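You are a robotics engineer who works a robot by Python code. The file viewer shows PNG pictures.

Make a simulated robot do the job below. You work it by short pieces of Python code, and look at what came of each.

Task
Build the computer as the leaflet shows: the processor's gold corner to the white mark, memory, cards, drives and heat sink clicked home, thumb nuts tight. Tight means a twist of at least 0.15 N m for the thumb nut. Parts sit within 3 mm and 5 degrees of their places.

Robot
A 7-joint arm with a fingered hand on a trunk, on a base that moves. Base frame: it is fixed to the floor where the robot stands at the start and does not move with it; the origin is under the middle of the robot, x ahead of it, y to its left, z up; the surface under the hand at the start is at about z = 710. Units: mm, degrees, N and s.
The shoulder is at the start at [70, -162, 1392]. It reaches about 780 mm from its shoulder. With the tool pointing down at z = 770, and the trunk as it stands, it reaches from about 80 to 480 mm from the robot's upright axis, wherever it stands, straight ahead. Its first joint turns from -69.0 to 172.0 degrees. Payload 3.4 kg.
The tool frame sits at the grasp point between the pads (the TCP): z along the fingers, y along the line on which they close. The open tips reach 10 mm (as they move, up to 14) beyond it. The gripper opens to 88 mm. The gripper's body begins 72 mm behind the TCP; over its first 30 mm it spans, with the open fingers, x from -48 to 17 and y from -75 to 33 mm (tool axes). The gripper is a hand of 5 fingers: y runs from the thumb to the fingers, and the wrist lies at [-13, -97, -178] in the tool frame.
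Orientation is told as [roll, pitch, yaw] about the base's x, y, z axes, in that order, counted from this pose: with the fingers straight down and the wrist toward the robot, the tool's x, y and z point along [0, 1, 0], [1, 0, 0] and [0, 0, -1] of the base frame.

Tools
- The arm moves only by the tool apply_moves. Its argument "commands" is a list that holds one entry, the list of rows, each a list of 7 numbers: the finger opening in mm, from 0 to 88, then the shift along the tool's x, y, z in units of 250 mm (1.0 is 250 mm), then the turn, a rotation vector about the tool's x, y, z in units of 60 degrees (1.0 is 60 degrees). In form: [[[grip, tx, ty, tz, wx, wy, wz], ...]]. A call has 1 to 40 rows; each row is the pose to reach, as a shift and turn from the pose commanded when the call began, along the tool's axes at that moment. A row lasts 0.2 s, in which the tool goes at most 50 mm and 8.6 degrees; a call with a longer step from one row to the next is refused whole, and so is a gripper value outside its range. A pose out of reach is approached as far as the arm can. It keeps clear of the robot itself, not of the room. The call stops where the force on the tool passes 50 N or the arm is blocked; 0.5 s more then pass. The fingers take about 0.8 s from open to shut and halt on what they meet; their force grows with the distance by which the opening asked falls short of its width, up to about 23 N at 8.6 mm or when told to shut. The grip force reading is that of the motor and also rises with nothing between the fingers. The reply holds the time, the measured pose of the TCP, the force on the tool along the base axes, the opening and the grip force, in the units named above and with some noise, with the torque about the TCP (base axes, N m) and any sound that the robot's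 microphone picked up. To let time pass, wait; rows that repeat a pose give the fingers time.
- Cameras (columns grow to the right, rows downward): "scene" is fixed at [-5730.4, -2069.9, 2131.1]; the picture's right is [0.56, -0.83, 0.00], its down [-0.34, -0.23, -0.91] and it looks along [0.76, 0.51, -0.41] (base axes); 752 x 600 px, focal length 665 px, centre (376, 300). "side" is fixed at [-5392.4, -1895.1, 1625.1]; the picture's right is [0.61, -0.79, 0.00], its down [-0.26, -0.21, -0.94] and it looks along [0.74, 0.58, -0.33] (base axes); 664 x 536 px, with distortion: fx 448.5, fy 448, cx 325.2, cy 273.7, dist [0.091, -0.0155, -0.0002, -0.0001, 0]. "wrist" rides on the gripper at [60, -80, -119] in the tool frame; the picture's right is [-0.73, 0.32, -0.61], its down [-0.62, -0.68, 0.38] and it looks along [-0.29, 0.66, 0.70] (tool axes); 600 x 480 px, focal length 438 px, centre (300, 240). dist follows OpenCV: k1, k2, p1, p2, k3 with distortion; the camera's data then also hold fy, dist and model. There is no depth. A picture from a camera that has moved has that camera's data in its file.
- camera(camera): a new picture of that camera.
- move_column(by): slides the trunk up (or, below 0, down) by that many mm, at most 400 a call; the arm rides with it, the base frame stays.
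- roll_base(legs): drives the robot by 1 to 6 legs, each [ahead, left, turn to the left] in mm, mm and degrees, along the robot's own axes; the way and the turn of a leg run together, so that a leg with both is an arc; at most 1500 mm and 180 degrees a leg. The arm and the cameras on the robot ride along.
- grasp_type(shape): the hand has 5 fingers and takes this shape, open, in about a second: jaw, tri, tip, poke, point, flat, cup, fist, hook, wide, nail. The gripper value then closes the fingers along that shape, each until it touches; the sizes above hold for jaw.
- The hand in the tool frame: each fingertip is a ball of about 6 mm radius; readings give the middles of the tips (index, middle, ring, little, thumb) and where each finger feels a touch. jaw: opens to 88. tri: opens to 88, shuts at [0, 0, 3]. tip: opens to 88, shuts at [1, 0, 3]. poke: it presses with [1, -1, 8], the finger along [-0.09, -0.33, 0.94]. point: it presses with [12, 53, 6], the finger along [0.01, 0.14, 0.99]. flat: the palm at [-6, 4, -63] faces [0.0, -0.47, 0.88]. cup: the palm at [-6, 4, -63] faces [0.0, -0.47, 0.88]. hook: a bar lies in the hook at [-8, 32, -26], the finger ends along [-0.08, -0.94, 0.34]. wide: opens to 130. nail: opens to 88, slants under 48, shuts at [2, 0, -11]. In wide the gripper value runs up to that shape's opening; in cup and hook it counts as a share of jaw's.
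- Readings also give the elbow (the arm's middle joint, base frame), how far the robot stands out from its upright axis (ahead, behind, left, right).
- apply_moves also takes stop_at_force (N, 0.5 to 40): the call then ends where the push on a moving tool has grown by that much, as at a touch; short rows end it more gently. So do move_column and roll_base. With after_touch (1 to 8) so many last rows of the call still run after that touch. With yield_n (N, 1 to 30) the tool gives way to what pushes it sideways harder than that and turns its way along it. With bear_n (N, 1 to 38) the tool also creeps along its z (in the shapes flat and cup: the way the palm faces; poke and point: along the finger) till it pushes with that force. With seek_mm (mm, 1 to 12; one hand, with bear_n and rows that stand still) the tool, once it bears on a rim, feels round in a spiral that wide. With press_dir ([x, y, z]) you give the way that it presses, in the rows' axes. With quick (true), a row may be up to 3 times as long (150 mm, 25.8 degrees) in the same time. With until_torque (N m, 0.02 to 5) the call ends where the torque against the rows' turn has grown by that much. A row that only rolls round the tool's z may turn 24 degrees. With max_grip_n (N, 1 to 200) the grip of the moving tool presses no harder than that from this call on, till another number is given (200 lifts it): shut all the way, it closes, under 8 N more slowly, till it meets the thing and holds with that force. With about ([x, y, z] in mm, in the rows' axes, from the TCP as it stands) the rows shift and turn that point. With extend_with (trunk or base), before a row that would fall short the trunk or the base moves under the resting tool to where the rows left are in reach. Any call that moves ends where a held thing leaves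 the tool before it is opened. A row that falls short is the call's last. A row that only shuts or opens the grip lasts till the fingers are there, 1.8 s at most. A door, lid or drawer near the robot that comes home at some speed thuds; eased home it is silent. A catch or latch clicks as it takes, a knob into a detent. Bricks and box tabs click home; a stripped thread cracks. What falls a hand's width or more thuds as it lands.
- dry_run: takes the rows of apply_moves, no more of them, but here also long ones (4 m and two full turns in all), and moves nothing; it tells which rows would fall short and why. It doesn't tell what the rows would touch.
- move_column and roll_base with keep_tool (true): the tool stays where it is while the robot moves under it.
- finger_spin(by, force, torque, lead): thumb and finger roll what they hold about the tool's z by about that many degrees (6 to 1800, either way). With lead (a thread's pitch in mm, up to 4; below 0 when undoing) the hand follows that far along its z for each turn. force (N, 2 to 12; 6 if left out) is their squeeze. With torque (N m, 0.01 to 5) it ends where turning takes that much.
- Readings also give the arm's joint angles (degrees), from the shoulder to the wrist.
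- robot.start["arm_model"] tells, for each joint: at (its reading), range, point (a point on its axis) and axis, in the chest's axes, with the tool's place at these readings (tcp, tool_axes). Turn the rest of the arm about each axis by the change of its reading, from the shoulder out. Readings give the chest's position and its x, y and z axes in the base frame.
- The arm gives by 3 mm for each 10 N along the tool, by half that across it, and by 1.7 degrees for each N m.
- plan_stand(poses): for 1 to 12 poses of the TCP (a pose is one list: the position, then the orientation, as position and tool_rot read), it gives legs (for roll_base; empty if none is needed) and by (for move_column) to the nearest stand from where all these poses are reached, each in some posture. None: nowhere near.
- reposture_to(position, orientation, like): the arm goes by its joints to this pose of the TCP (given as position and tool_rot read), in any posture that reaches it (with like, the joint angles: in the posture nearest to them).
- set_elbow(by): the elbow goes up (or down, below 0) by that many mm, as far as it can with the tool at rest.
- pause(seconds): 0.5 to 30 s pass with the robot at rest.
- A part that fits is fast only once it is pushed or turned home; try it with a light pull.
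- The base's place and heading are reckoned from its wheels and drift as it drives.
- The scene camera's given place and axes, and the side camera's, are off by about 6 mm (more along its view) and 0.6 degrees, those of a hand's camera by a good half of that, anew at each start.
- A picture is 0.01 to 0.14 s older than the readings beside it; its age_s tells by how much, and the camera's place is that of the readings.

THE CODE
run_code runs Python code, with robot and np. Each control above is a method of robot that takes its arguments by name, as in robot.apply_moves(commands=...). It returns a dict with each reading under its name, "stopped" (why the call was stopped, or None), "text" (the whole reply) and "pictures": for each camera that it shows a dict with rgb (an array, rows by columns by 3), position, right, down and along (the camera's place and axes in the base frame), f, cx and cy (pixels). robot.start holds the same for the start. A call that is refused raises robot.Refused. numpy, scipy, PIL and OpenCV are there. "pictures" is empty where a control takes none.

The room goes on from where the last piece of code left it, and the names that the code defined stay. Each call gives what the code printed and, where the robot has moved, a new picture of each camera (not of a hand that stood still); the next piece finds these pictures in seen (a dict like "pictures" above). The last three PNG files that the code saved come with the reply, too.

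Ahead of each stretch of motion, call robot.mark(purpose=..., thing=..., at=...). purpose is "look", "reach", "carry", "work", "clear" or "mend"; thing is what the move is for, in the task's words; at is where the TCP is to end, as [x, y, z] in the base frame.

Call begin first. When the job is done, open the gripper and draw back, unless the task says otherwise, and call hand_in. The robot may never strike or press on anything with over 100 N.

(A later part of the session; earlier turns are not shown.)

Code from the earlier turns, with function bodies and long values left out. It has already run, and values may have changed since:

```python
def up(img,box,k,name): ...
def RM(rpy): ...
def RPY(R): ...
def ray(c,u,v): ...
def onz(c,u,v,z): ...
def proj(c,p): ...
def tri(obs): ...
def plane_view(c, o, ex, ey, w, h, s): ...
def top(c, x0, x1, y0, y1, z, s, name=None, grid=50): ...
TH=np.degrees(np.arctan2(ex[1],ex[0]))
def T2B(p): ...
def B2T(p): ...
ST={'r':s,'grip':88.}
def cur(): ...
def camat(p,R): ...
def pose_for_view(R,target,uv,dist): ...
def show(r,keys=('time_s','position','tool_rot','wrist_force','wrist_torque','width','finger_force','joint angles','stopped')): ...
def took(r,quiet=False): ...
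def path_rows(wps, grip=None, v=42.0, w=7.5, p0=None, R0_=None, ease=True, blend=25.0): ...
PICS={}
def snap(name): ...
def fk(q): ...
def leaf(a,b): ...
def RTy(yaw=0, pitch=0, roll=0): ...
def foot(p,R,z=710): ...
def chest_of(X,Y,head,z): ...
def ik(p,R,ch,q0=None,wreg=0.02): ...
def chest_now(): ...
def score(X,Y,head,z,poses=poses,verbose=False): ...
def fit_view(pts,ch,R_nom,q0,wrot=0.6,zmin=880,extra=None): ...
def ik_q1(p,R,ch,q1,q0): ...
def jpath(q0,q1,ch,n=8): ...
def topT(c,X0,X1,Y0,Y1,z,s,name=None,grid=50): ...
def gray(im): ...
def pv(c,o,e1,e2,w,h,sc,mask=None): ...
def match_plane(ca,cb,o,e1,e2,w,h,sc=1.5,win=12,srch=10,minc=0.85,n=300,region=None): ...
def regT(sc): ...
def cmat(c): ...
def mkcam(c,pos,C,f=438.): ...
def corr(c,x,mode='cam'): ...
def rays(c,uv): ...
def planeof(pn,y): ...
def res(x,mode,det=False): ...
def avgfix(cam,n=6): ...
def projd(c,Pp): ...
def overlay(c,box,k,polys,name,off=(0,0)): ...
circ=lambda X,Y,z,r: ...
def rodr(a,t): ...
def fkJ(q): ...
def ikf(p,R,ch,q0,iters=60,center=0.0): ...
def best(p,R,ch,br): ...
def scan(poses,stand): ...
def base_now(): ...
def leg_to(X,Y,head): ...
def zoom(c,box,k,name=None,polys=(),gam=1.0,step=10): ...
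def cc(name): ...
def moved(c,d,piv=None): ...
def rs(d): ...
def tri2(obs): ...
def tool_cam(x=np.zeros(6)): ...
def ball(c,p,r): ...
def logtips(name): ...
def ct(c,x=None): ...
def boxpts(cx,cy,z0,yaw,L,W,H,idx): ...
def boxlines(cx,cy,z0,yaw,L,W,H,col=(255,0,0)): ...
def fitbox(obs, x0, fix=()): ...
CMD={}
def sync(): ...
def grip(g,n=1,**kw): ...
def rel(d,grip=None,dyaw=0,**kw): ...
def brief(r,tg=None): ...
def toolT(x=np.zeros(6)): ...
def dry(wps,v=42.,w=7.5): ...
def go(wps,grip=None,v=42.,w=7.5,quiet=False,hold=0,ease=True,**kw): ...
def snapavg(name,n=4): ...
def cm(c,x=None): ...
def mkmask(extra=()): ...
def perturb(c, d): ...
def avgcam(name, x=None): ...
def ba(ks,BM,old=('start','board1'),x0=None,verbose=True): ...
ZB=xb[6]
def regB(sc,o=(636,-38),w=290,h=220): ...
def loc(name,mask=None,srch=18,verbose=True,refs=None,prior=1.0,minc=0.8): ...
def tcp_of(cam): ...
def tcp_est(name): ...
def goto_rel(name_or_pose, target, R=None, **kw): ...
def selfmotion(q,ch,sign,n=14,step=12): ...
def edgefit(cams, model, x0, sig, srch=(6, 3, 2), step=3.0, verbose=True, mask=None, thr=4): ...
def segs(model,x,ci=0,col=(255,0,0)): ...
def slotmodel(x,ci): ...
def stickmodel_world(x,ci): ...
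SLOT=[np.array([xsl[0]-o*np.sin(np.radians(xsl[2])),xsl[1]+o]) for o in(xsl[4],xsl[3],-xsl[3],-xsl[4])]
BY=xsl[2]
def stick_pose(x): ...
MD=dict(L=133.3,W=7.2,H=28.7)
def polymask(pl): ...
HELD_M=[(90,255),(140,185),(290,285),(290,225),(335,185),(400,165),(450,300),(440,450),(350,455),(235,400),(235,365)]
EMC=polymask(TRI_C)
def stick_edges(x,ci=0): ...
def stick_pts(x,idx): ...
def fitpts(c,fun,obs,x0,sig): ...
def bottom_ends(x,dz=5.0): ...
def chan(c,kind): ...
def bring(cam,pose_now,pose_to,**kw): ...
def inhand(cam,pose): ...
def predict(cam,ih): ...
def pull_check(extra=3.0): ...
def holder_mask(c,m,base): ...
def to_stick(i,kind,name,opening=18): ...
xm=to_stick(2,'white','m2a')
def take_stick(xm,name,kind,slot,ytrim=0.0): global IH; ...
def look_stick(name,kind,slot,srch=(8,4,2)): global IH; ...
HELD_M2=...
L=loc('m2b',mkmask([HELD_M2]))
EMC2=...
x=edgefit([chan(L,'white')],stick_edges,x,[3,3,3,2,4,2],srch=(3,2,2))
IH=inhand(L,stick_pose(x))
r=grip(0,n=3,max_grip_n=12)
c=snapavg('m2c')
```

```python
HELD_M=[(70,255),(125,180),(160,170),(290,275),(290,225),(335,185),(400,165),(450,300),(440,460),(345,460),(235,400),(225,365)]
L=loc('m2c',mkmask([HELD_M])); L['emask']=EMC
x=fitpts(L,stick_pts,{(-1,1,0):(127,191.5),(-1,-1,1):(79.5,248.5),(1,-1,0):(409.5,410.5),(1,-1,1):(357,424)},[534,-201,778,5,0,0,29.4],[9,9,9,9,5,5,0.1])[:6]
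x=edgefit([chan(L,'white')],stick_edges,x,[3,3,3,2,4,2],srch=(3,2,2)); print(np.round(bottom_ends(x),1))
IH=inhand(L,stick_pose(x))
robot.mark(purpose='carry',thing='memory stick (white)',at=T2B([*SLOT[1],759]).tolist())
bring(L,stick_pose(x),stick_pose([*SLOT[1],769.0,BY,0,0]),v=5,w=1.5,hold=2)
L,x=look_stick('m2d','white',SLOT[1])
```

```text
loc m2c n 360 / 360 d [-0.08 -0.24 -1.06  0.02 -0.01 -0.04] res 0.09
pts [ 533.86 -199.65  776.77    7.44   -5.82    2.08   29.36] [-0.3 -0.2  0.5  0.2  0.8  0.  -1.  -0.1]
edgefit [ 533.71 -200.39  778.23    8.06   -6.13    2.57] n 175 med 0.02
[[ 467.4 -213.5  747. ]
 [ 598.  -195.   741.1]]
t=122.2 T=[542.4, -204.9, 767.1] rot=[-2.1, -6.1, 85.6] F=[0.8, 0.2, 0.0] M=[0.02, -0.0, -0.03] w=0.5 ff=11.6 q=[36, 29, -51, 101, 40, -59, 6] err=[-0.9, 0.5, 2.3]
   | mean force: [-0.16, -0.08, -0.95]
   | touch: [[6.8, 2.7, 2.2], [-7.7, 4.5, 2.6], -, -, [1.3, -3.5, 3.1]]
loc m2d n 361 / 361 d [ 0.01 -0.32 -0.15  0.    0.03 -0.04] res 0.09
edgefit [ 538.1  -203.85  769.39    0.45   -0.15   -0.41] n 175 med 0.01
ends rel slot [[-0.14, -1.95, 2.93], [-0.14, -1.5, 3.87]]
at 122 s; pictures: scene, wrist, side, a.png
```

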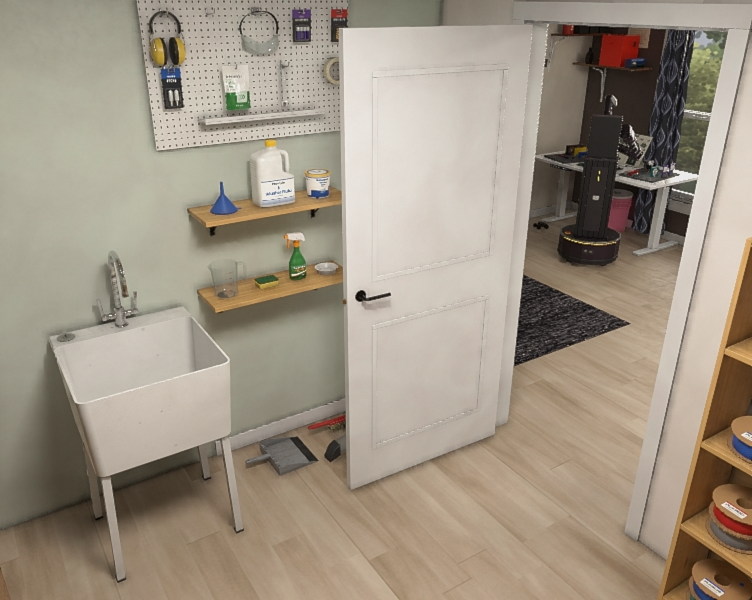

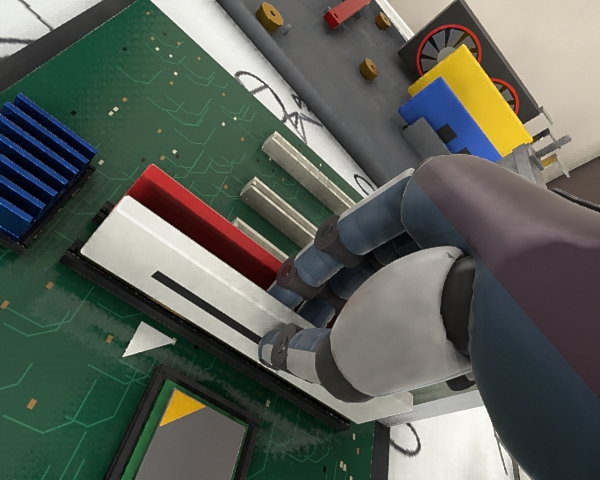

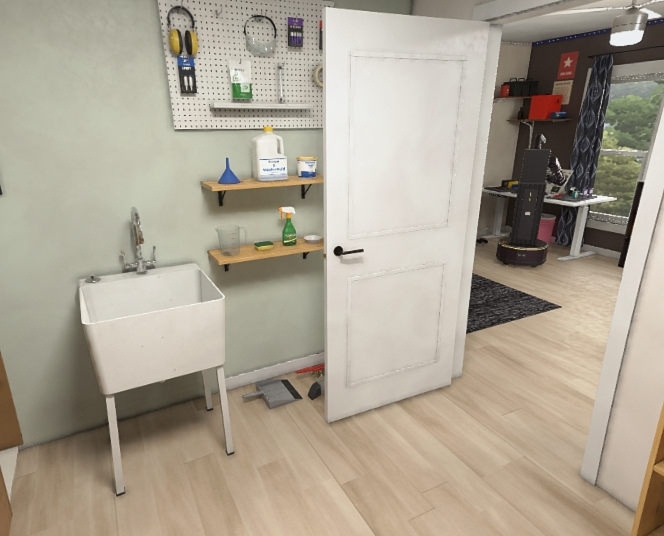

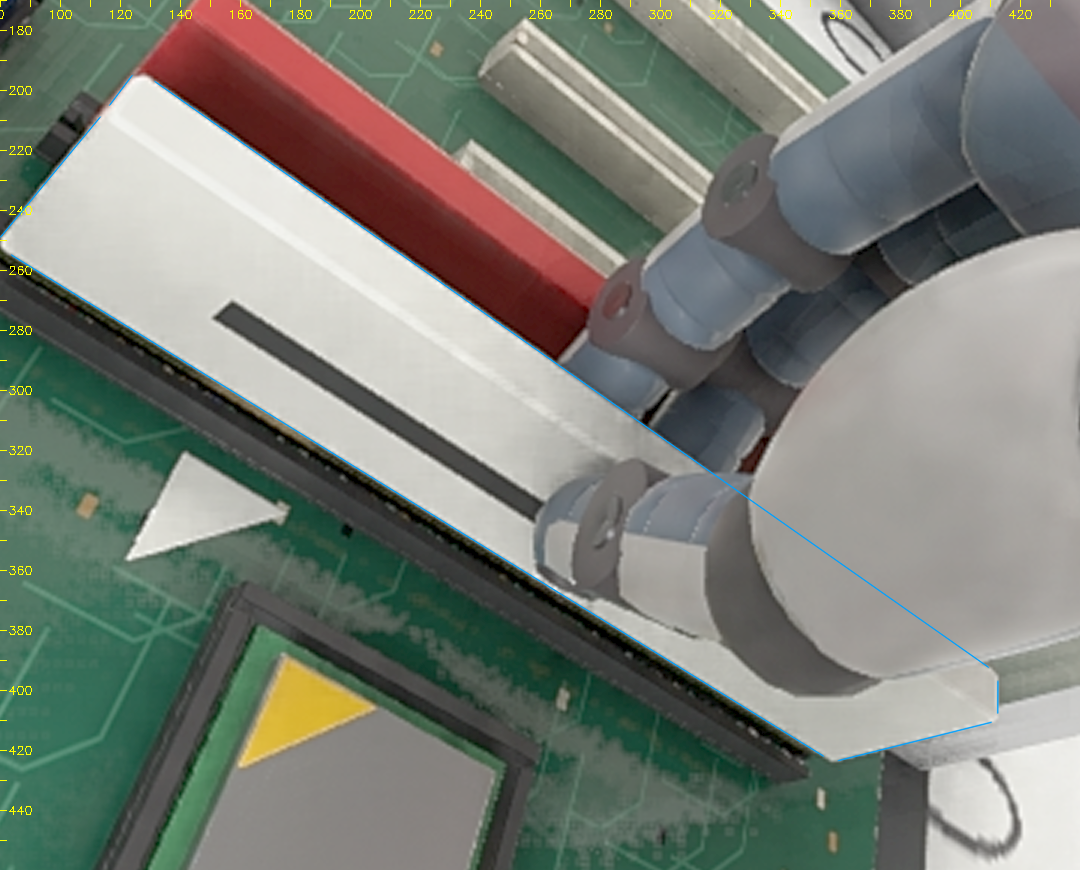

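```python
def press_stick(dx,dy,dz,label,F=12,depth=11):
    robot.mark(purpose='work',thing=label,at=(CMD['p']+[0,0,-7]).tolist())
    rel([dx,dy,dz],v=3,quiet=True)
    return rel([0,0,-depth],v=2.5,stop_at_force=F)
r=press_stick(0.2,1.6,-1.8,'memory stick (white)')
L,x=look_stick('m2e','white',SLOT[1],srch=(4,3,2))
if 'snap' in r['text']: pull_check(1.2)
```

```text
t=124.3 T=[543.4, -204.7, 762.2] rot=[-2.1, -6.7, 85.7] F=[0.8, -1.5, 3.4] M=[0.08, -0.08, -0.03] w=0.4 ff=11.7 q=[35, 29, -51, 101, 40, -58, 5] err=[-0.1, -0.9, 0.0]
   | touch: [[7.5, 2.8, 3.0], [-7.0, 10.2, 2.9], -, -, [0.7, -4.0, 2.8]]
   | stopped in row 6: the force on the tool changed by as much as was asked; the commanded pose now lies on the row's line, as far along as the tool got
loc m2e n 370 / 370 d [-0.42  0.55  0.25 -0.02  0.02  0.01] res 0.09
edgefit [ 538.54 -203.77  766.9    -0.76    1.83   -0.33] n 190 med 0.02
ends rel slot [[0.27, 0.71, 0.56], [0.26, -1.63, 1.31]]
at 124 s; pictures: scene, wrist, side, a.png
```

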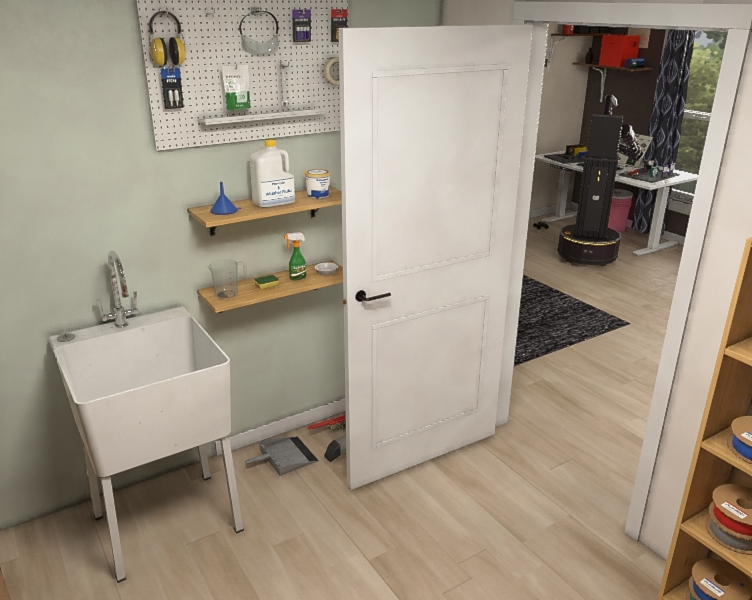

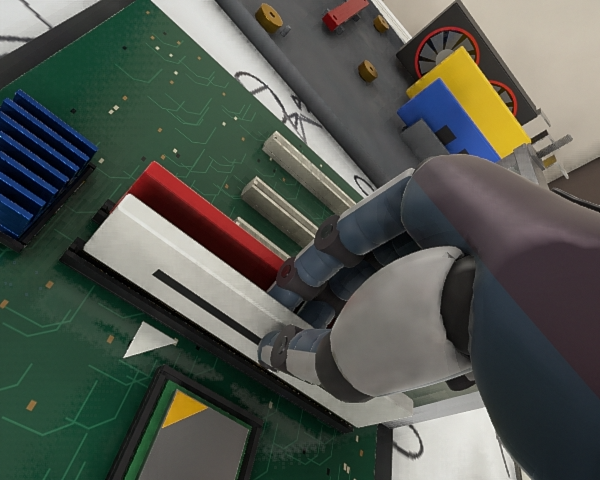

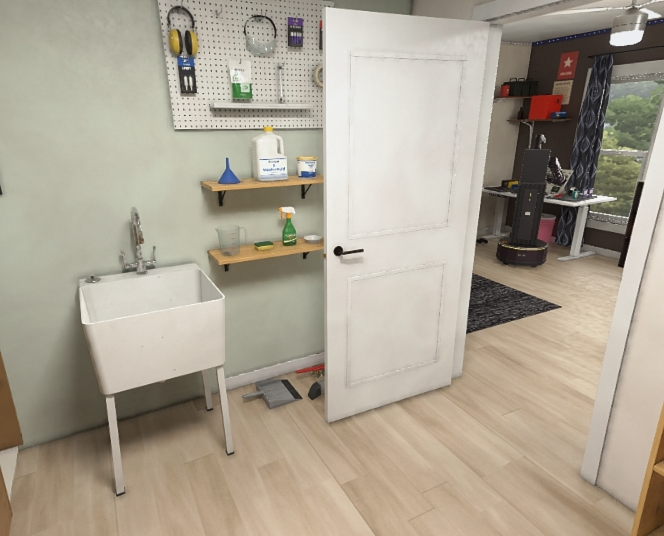

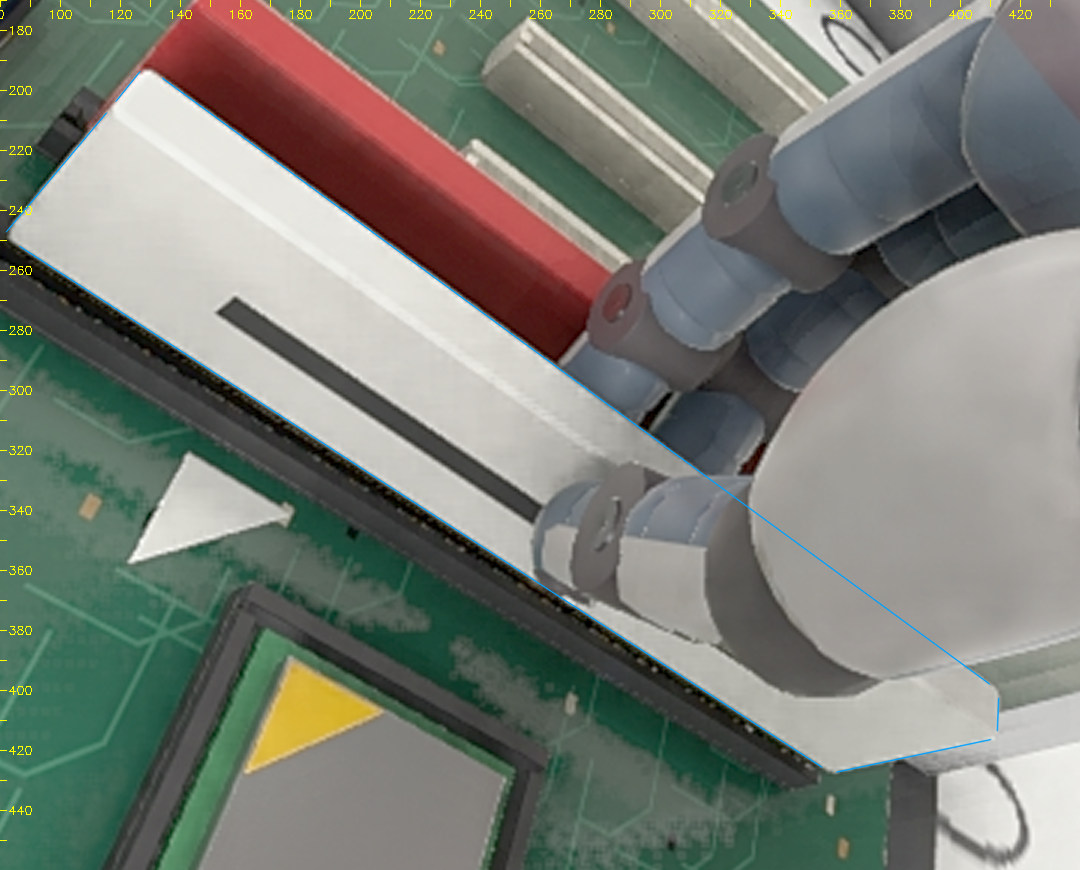

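```python
robot.mark(purpose='mend',thing='memory stick (white)',at=(CMD['p']+[0,0,-3]).tolist())
rel([0,0.5,1.5],dyaw=1.0,v=2,w=0.7,hold=1)
L,x=look_stick('m2f','white',SLOT[1],srch=(4,3,2))
```

```text
t=125.1 T=[543.7, -204.4, 762.6] rot=[-2.0, -6.3, 86.4] F=[-0.1, -2.5, 0.3] M=[0.04, 0.01, 0.01] w=0.2 ff=12.1 q=[36, 29, -51, 100, 41, -58, 5] err=[0.2, -1.1, -1.1]
   | touch: [[6.8, 2.6, 2.8], [-7.2, 8.2, 3.1], -, -, [-0.6, -3.4, 3.1]]
loc m2f n 374 / 375 d [-0.32  0.39  0.48 -0.16  0.11 -0.18] res 0.09
edgefit [ 538.72 -203.52  767.2    -0.64    1.33   -0.64] n 192 med 0.02
ends rel slot [[0.63, 0.53, 0.49], [0.61, -1.54, 1.97]]
at 125 s; pictures: scene, wrist, side, a.png
```

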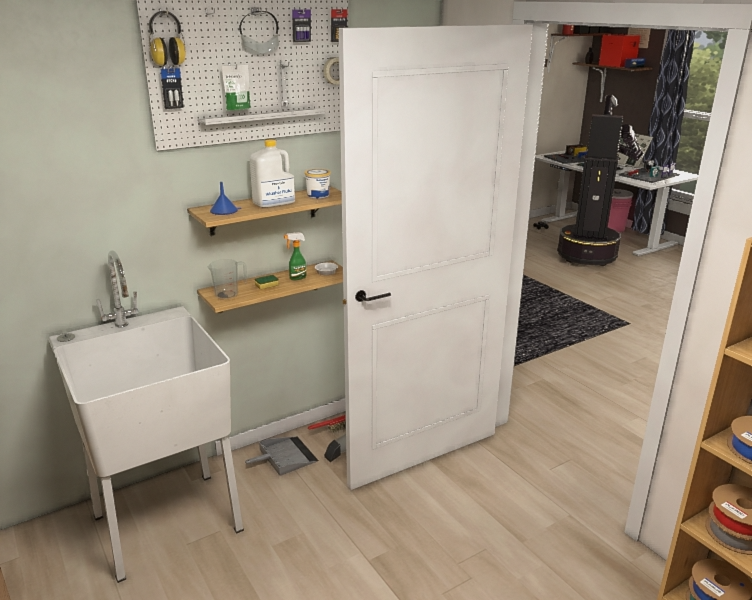

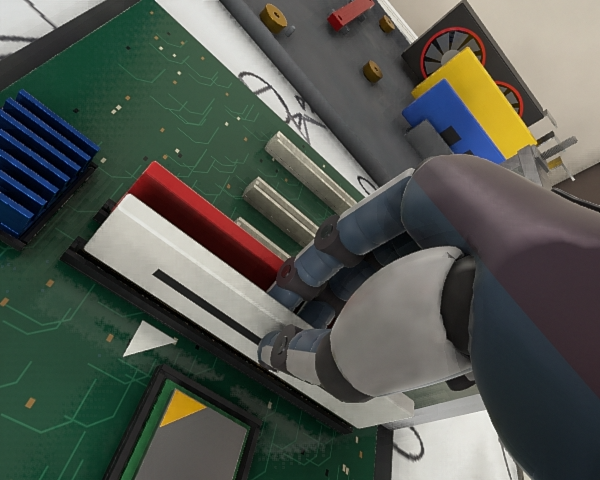

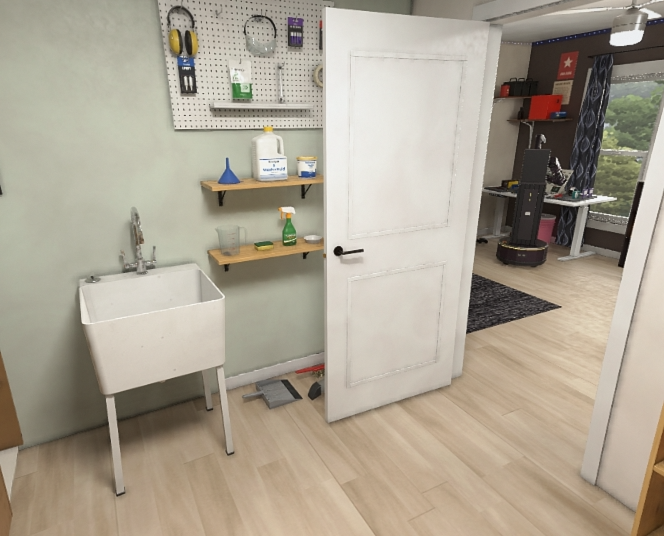

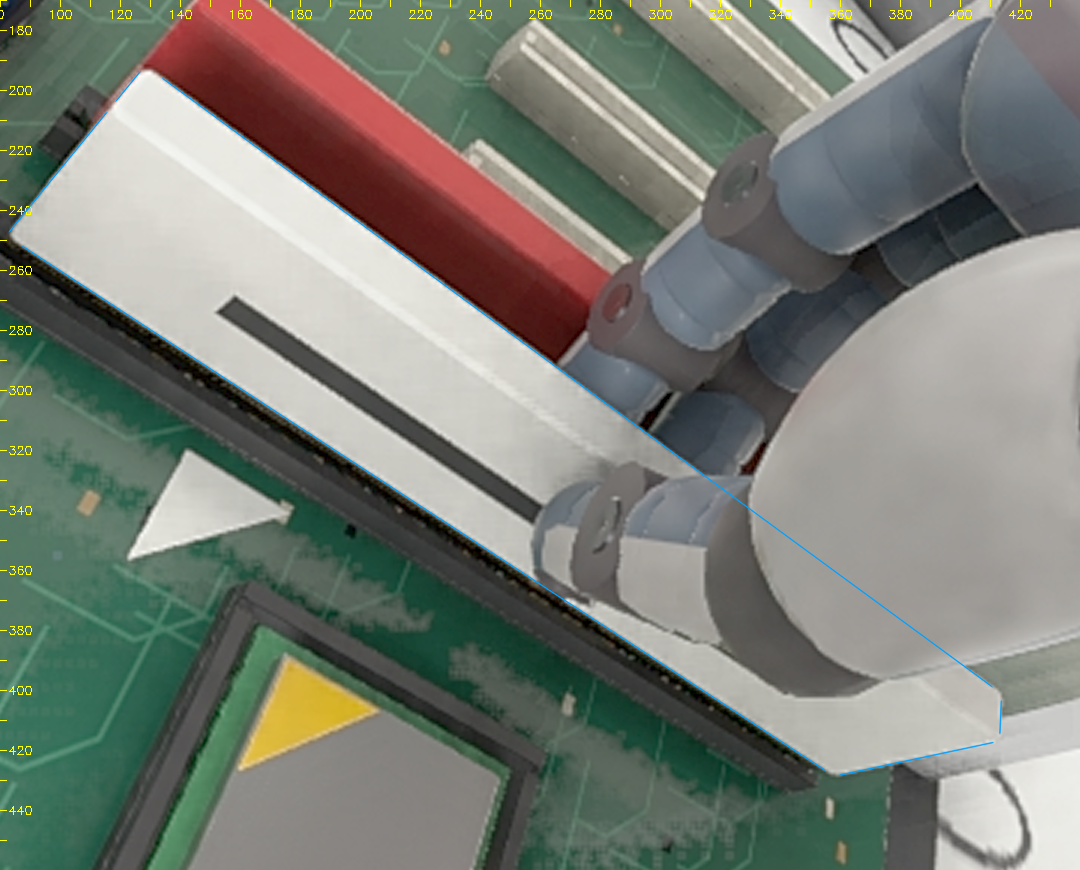

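```python
def pose_edge(slot,zedge,roll,pitch=0):
    o,R=stick_pose([0,0,0,BY,roll,pitch]); return np.array([slot[0],slot[1],zedge])-R@np.array([0,0,-MD['H']-5]),R
x_=x.copy(); x_[3]=0.2
bring(L,stick_pose(x_),pose_edge(SLOT[1],ZB+6+1.2,6.0),v=3,w=1.5,hold=2)
L,x=look_stick('m2g','white',SLOT[1],srch=(6,3,2))
```

```text
t=126.5 T=[542.7, -205.4, 762.7] rot=[-1.3, -10.5, 86.3] F=[0.4, -0.4, -0.1] M=[0.01, 0.03, 0.03] w=0.2 ff=12.2 q=[33, 31, -50, 101, 41, -53, 4] err=[-0.5, -0.0, -0.7]
   | mean force: [0.0, -0.09, -0.46]
   | touch: [[7.5, 2.8, 2.3], [-8.3, 3.4, 3.3], -, -, [-0.7, -3.5, 3.4]]
loc m2g n 355 / 355 d [ 0.42 -0.14  0.09 -0.12  0.06  0.03] res 0.09
edgefit [ 539.21 -205.01  765.94    0.79    5.18   -0.14] n 188 med 0.02
ends rel slot [[0.77, -0.3, -0.06], [0.76, 0.93, 0.26]]
at 127 s; pictures: scene, wrist, side, a.png
```

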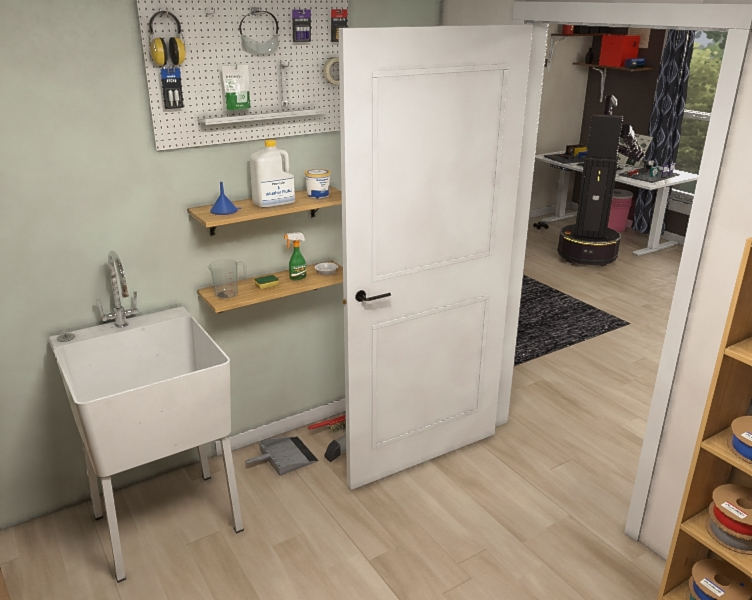

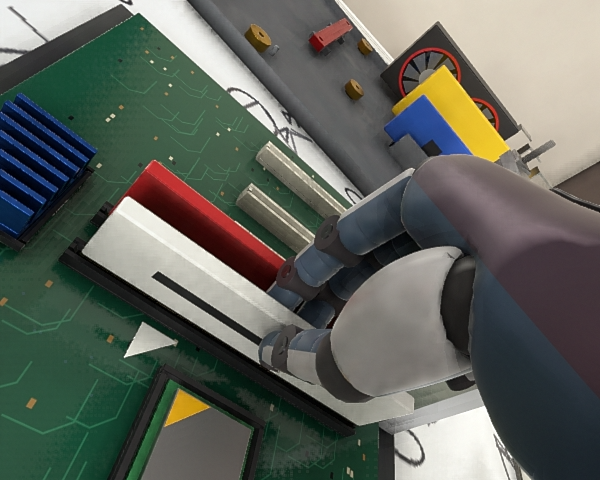

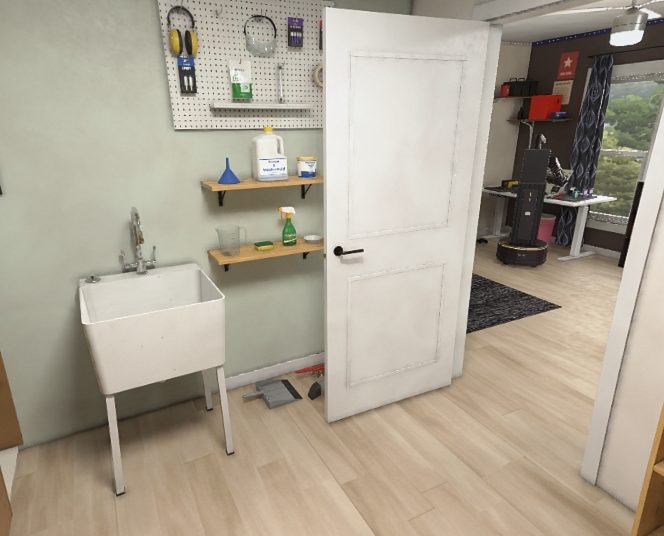

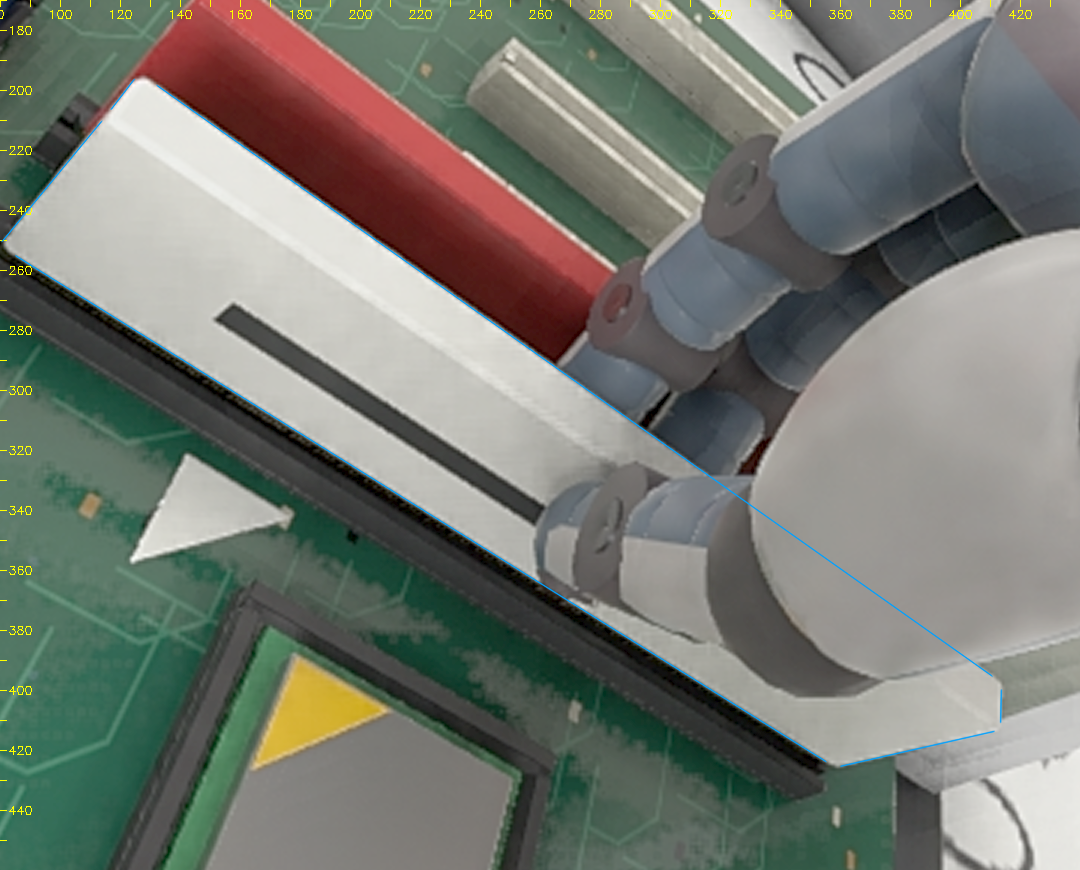

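```python
robot.mark(purpose='work',thing='memory stick (white)',at=(CMD['p']+[0,0,-4]).tolist())
r=rel([-0.3,-0.5,-9],v=2,stop_at_force=12)
L,x=look_stick('m2h','white',SLOT[1],srch=(6,3,2))
```

```text
t=128.1 T=[542.0, -206.3, 760.8] rot=[-1.5, -11.3, 86.3] F=[-1.7, -2.3, 10.0] M=[0.19, -0.12, -0.04] w=0.2 ff=12.2 q=[33, 31, -49, 101, 40, -51, 3] err=[-0.9, -0.5, 6.4]
   | touch: [[7.2, 3.1, 2.9], [-6.6, 20.8, 2.2], -, -, [-0.6, -3.7, 2.9]]
loc m2h n 344 / 346 d [ 0.32  0.25  0.27  0.02  0.12 -0.03] res 0.09
edgefit [ 538.86 -205.2   764.69    0.48    5.13   -0.27] n 187 med 0.01
ends rel slot [[0.51, -0.16, -1.47], [0.5, 0.34, -0.84]]
at 128 s; pictures: scene, wrist, side, a.png
```

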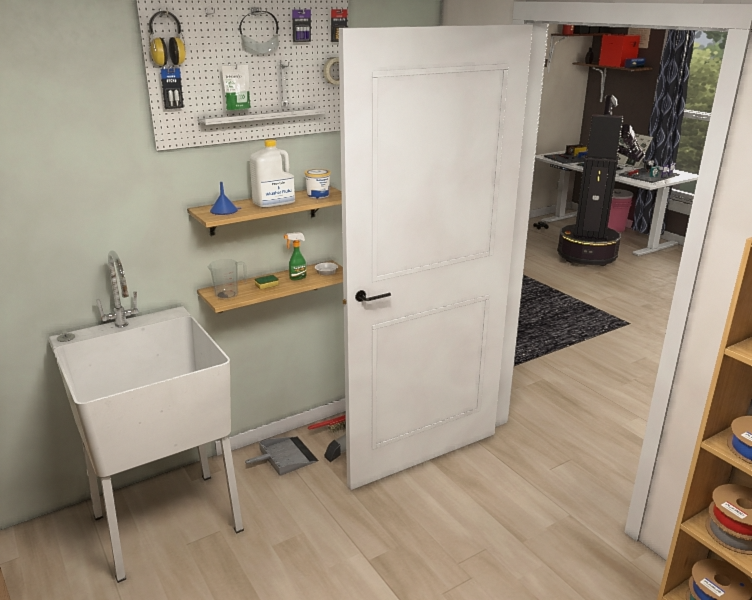

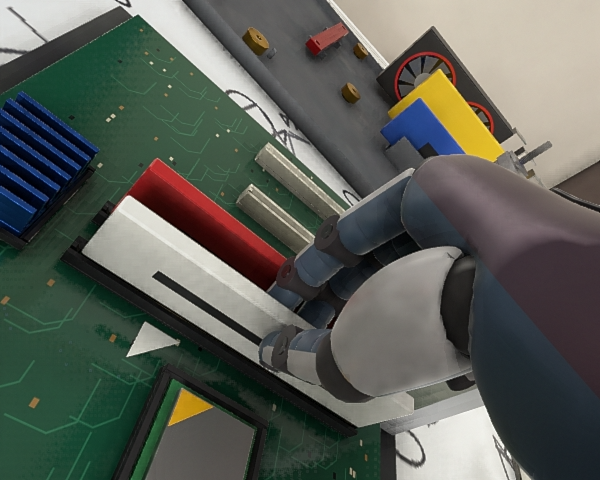

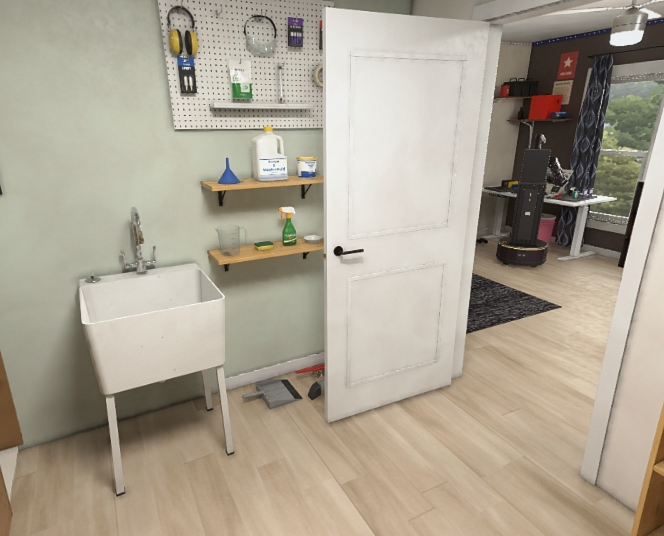

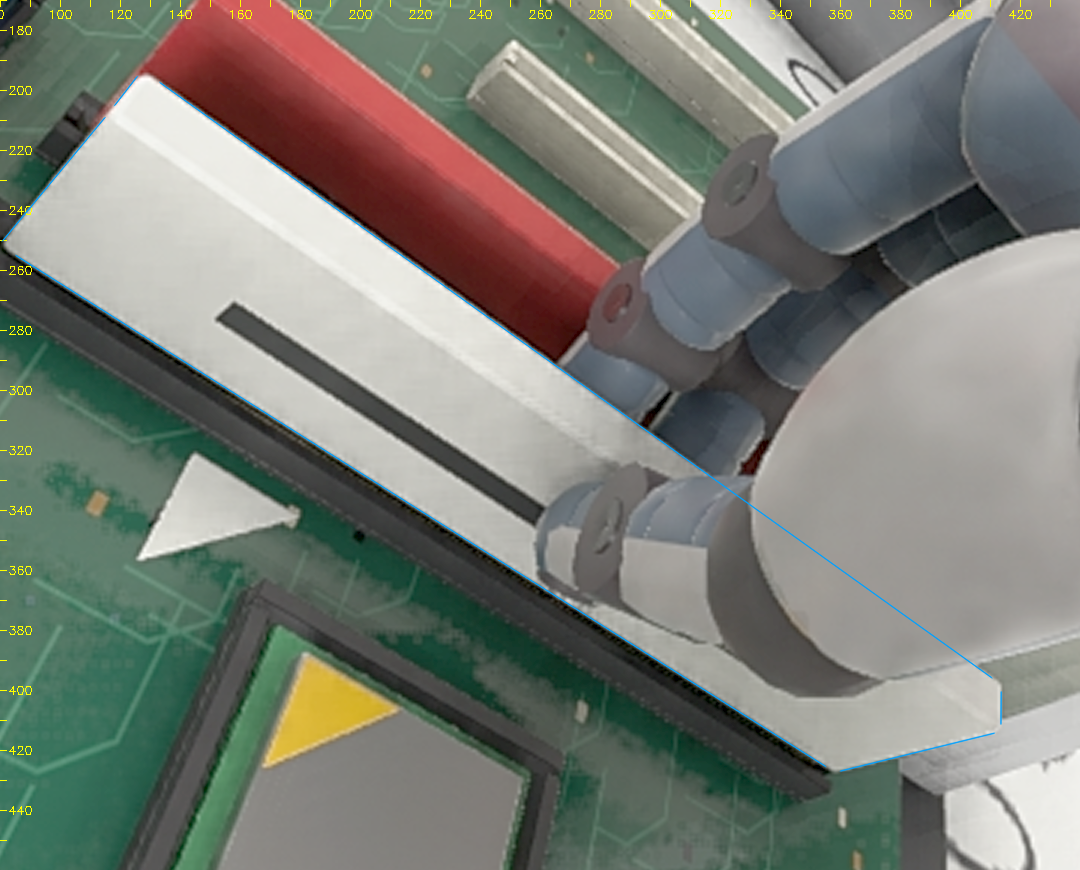

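```python
robot.mark(purpose='mend',thing='memory stick (white)',at=(CMD['p']+[0,0,9]).tolist())
rel([0,0,5.6],v=3,quiet=True)
r=grip(11,n=2)
L,x=look_stick('m2i','white',SLOT[1],srch=(8,4,2)); print(r['fingertips'],B2T(tcp_of(L)[0]))
```

```text
t=130.6 T=[541.9, -207.7, 762.1] rot=[-1.1, -10.6, 86.2] F=[-0.7, -2.9, 1.4] M=[0.01, -0.04, -0.04] w=9.0 ff=0.1 q=[33, 31, -49, 102, 40, -52, 4]
   | mean force: [-0.43, -1.22, 1.03]
   | touch: [-, [-6.7, 21.4, 2.8], -, -, -]
loc m2i n 347 / 347 d [ 0.61  0.43  0.92 -0.07  0.   -0.02] res 0.09
edgefit [ 538.18 -205.09  763.96    0.27    4.88   -1.13] n 182 med 0.02
ends rel slot [[0.36, 0.05, -3.2], [0.34, 0.07, -0.6]]
[[7.4, 11.3, 4.1], [-7.9, 11.5, 3.7], [-21.4, -4.3, -54.6], [-31.2, -3.7, -60.1], [-0.7, -12.9, 3.1]] [ 542.88870835 -207.03035628  762.36685072]
at 131 s; pictures: scene, wrist, side, a.png
```

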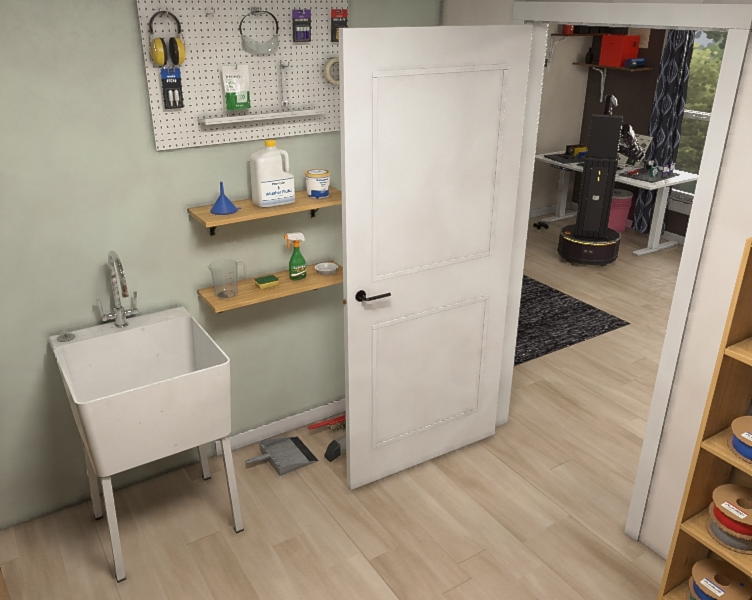

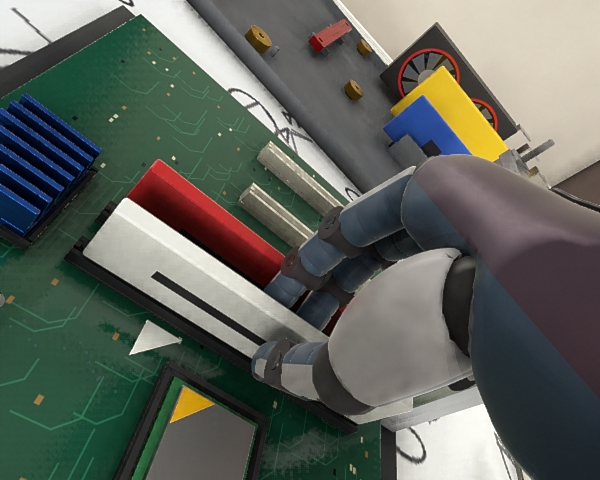

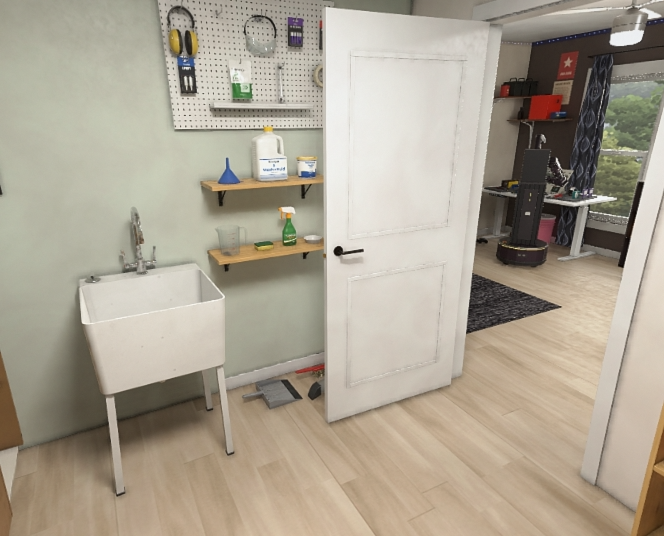

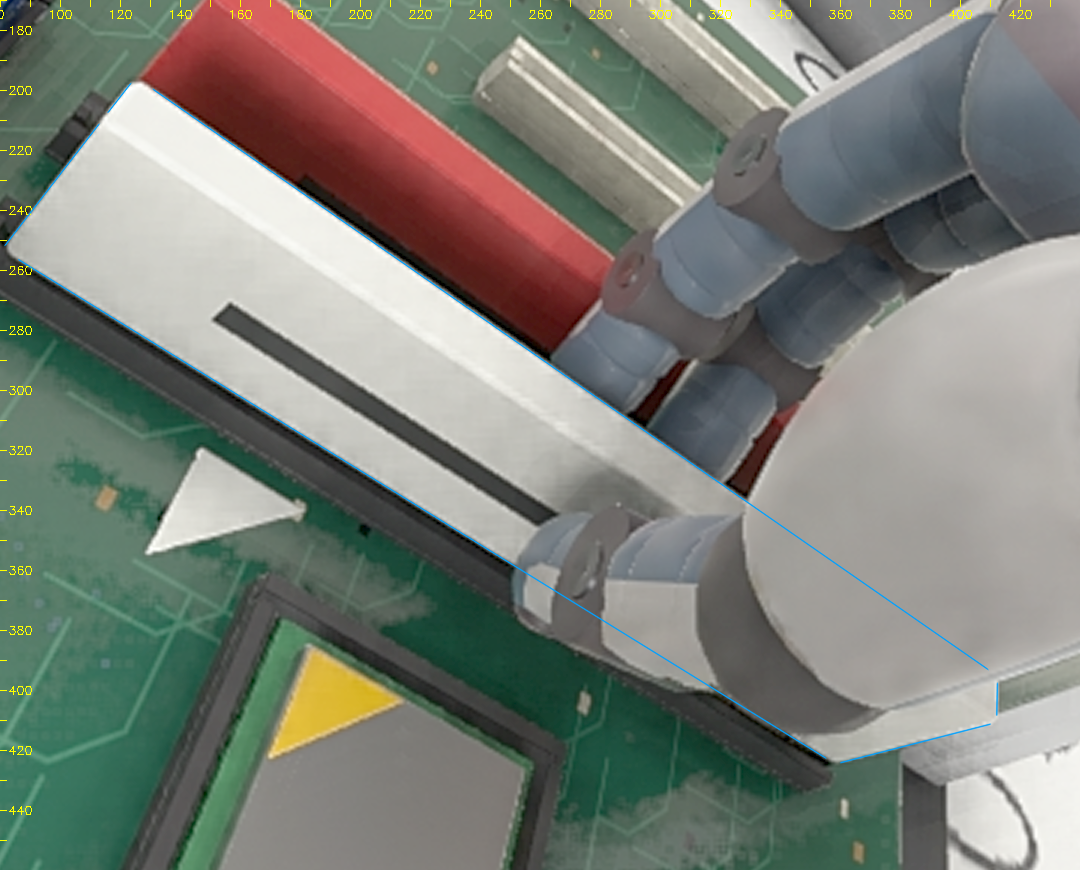

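```python
robot.mark(purpose='work',thing='memory stick (white)',at=T2B([540,-203,769]).tolist())
pa,Ra=tcp_of(L)
rel([0,0.8,8],v=5,quiet=True)
pa=pa+T2B([0,0,8]); Ra=Ra
r=goto_rel((pa,Ra),[540,-203.3,778],RM([0,-3,TH+90.3]),grip=6,v=5,w=3)
r=grip(0,n=1,max_grip_n=14)
c=snapavg('m2j'); L=loc('m2j',mkmask([HELD_M])); L['emask']=EMC
x=edgefit([chan(L,'white')],stick_edges,x,[3,3,3,2,4,2],srch=(5,3,2)); IH=inhand(L,stick_pose(x)); print(B2T(tcp_of(L)[0]),r['fingertips'])
zoom(L,(60,170,440,470),3,'a.png',gam=0.6,polys=segs(stick_edges,x,col=(0,160,255)))
```

```text
t=132.9 T=[540.4, -201.3, 775.2] rot=[0.2, -3.1, 90.4] F=[-0.3, -0.1, 1.2] M=[0.01, -0.03, 0.04] w=6.9 ff=0.0 q=[40, 29, -52, 98, 49, -62, 0] err=[0.4, -0.0, -0.4]
t=133.8 T=[540.3, -201.3, 775.2] rot=[0.2, -3.2, 90.4] F=[0.4, 0.3, 0.5] M=[0.03, 0.0, 0.0] w=0.1 ff=14.4 q=[40, 29, -52, 98, 49, -62, 0]
   | mean force: [0.0, 0.07, -0.1]
loc m2j n 346 / 346 d [-0.09  0.52  0.07  0.01 -0.   -0.03] res 0.09
edgefit [ 538.9  -201.94  763.84    0.26   -0.34   -0.04] n 200 med 0.02
[ 540.47500822 -199.87649014  775.96143624] [[8.4, 2.8, 2.4], [-9.1, 0.2, 2.3], [-21.4, -5.8, -49.7], [-30.4, -6.8, -53.7], [-0.6, 1.6, 1.4]]
at 134 s; pictures: scene, wrist, side, a.png
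```

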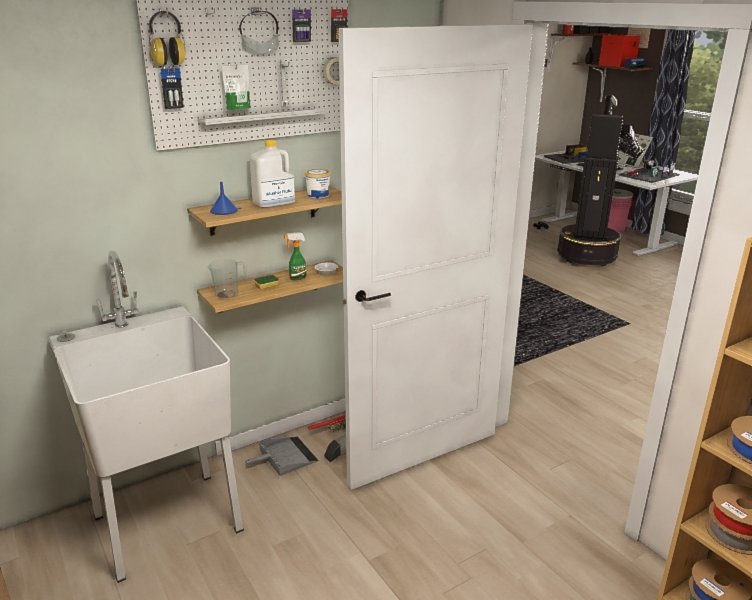

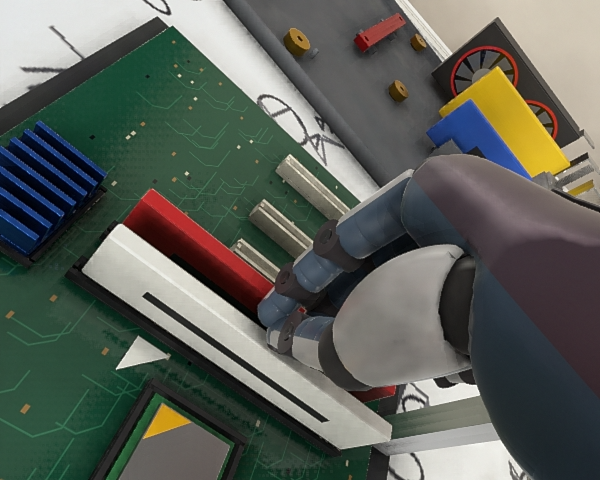

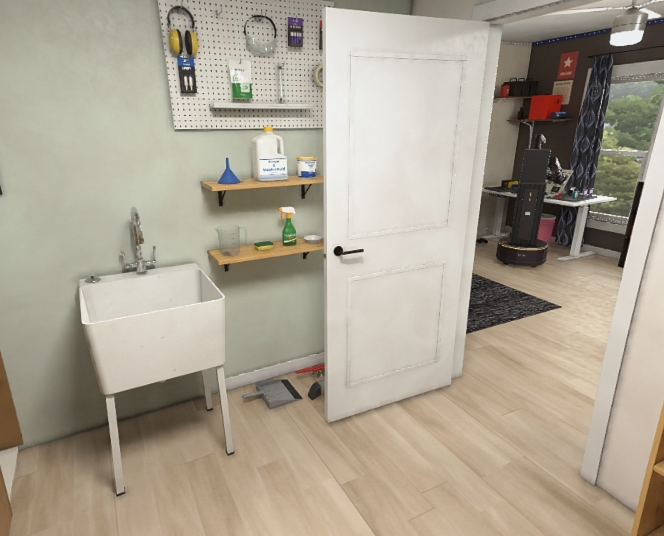

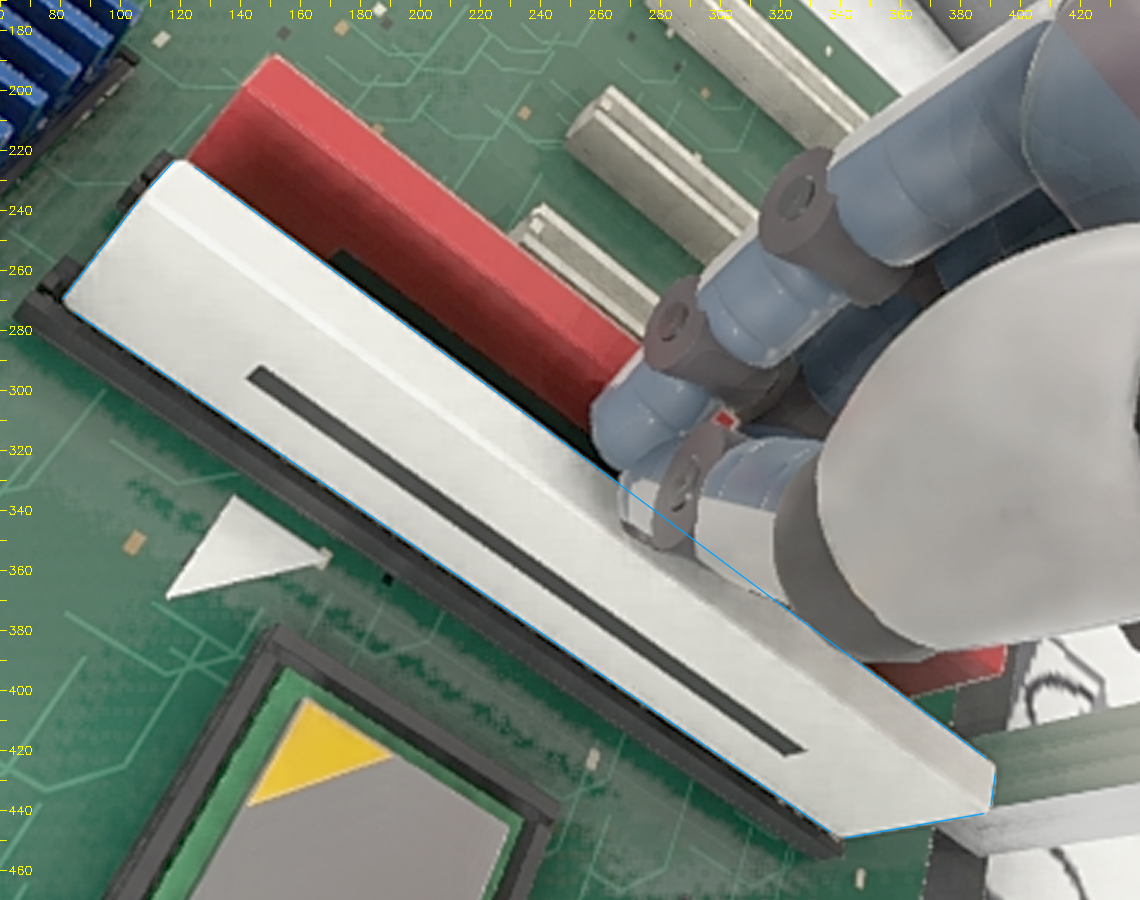

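```python
rel([-0.8,-3.2,-1.0],v=3,quiet=True)
r=rel([0,0,-11],v=2.5,stop_at_force=13)
c=snapavg('m2k'); L=loc('m2k',mkmask([HELD_M])); L['emask']=EMC
x=edgefit([chan(L,'white')],stick_edges,x,[3,3,3,2,4,2],srch=(5,3,2))
```

```text
t=136.5 T=[538.9, -204.3, 771.8] rot=[0.3, -3.5, 90.5] F=[-0.5, -0.1, 2.0] M=[0.01, -0.01, 0.01] w=0.1 ff=14.1 q=[40, 29, -52, 99, 48, -61, 0] err=[-0.3, 0.2, 0.0]
   | heard: snap
   | stopped in row 6: the force on the tool changed by as much as was asked; the commanded pose now lies on the row's line, as far along as the tool got
loc m2k n 376 / 376 d [-0.12  0.49  0.56 -0.09 -0.02 -0.06] res 0.09
edgefit [ 538.79 -202.13  762.48    0.28   -0.37   -0.1 ] n 192 med 0.01
at 137 s; pictures: scene, wrist, side
```

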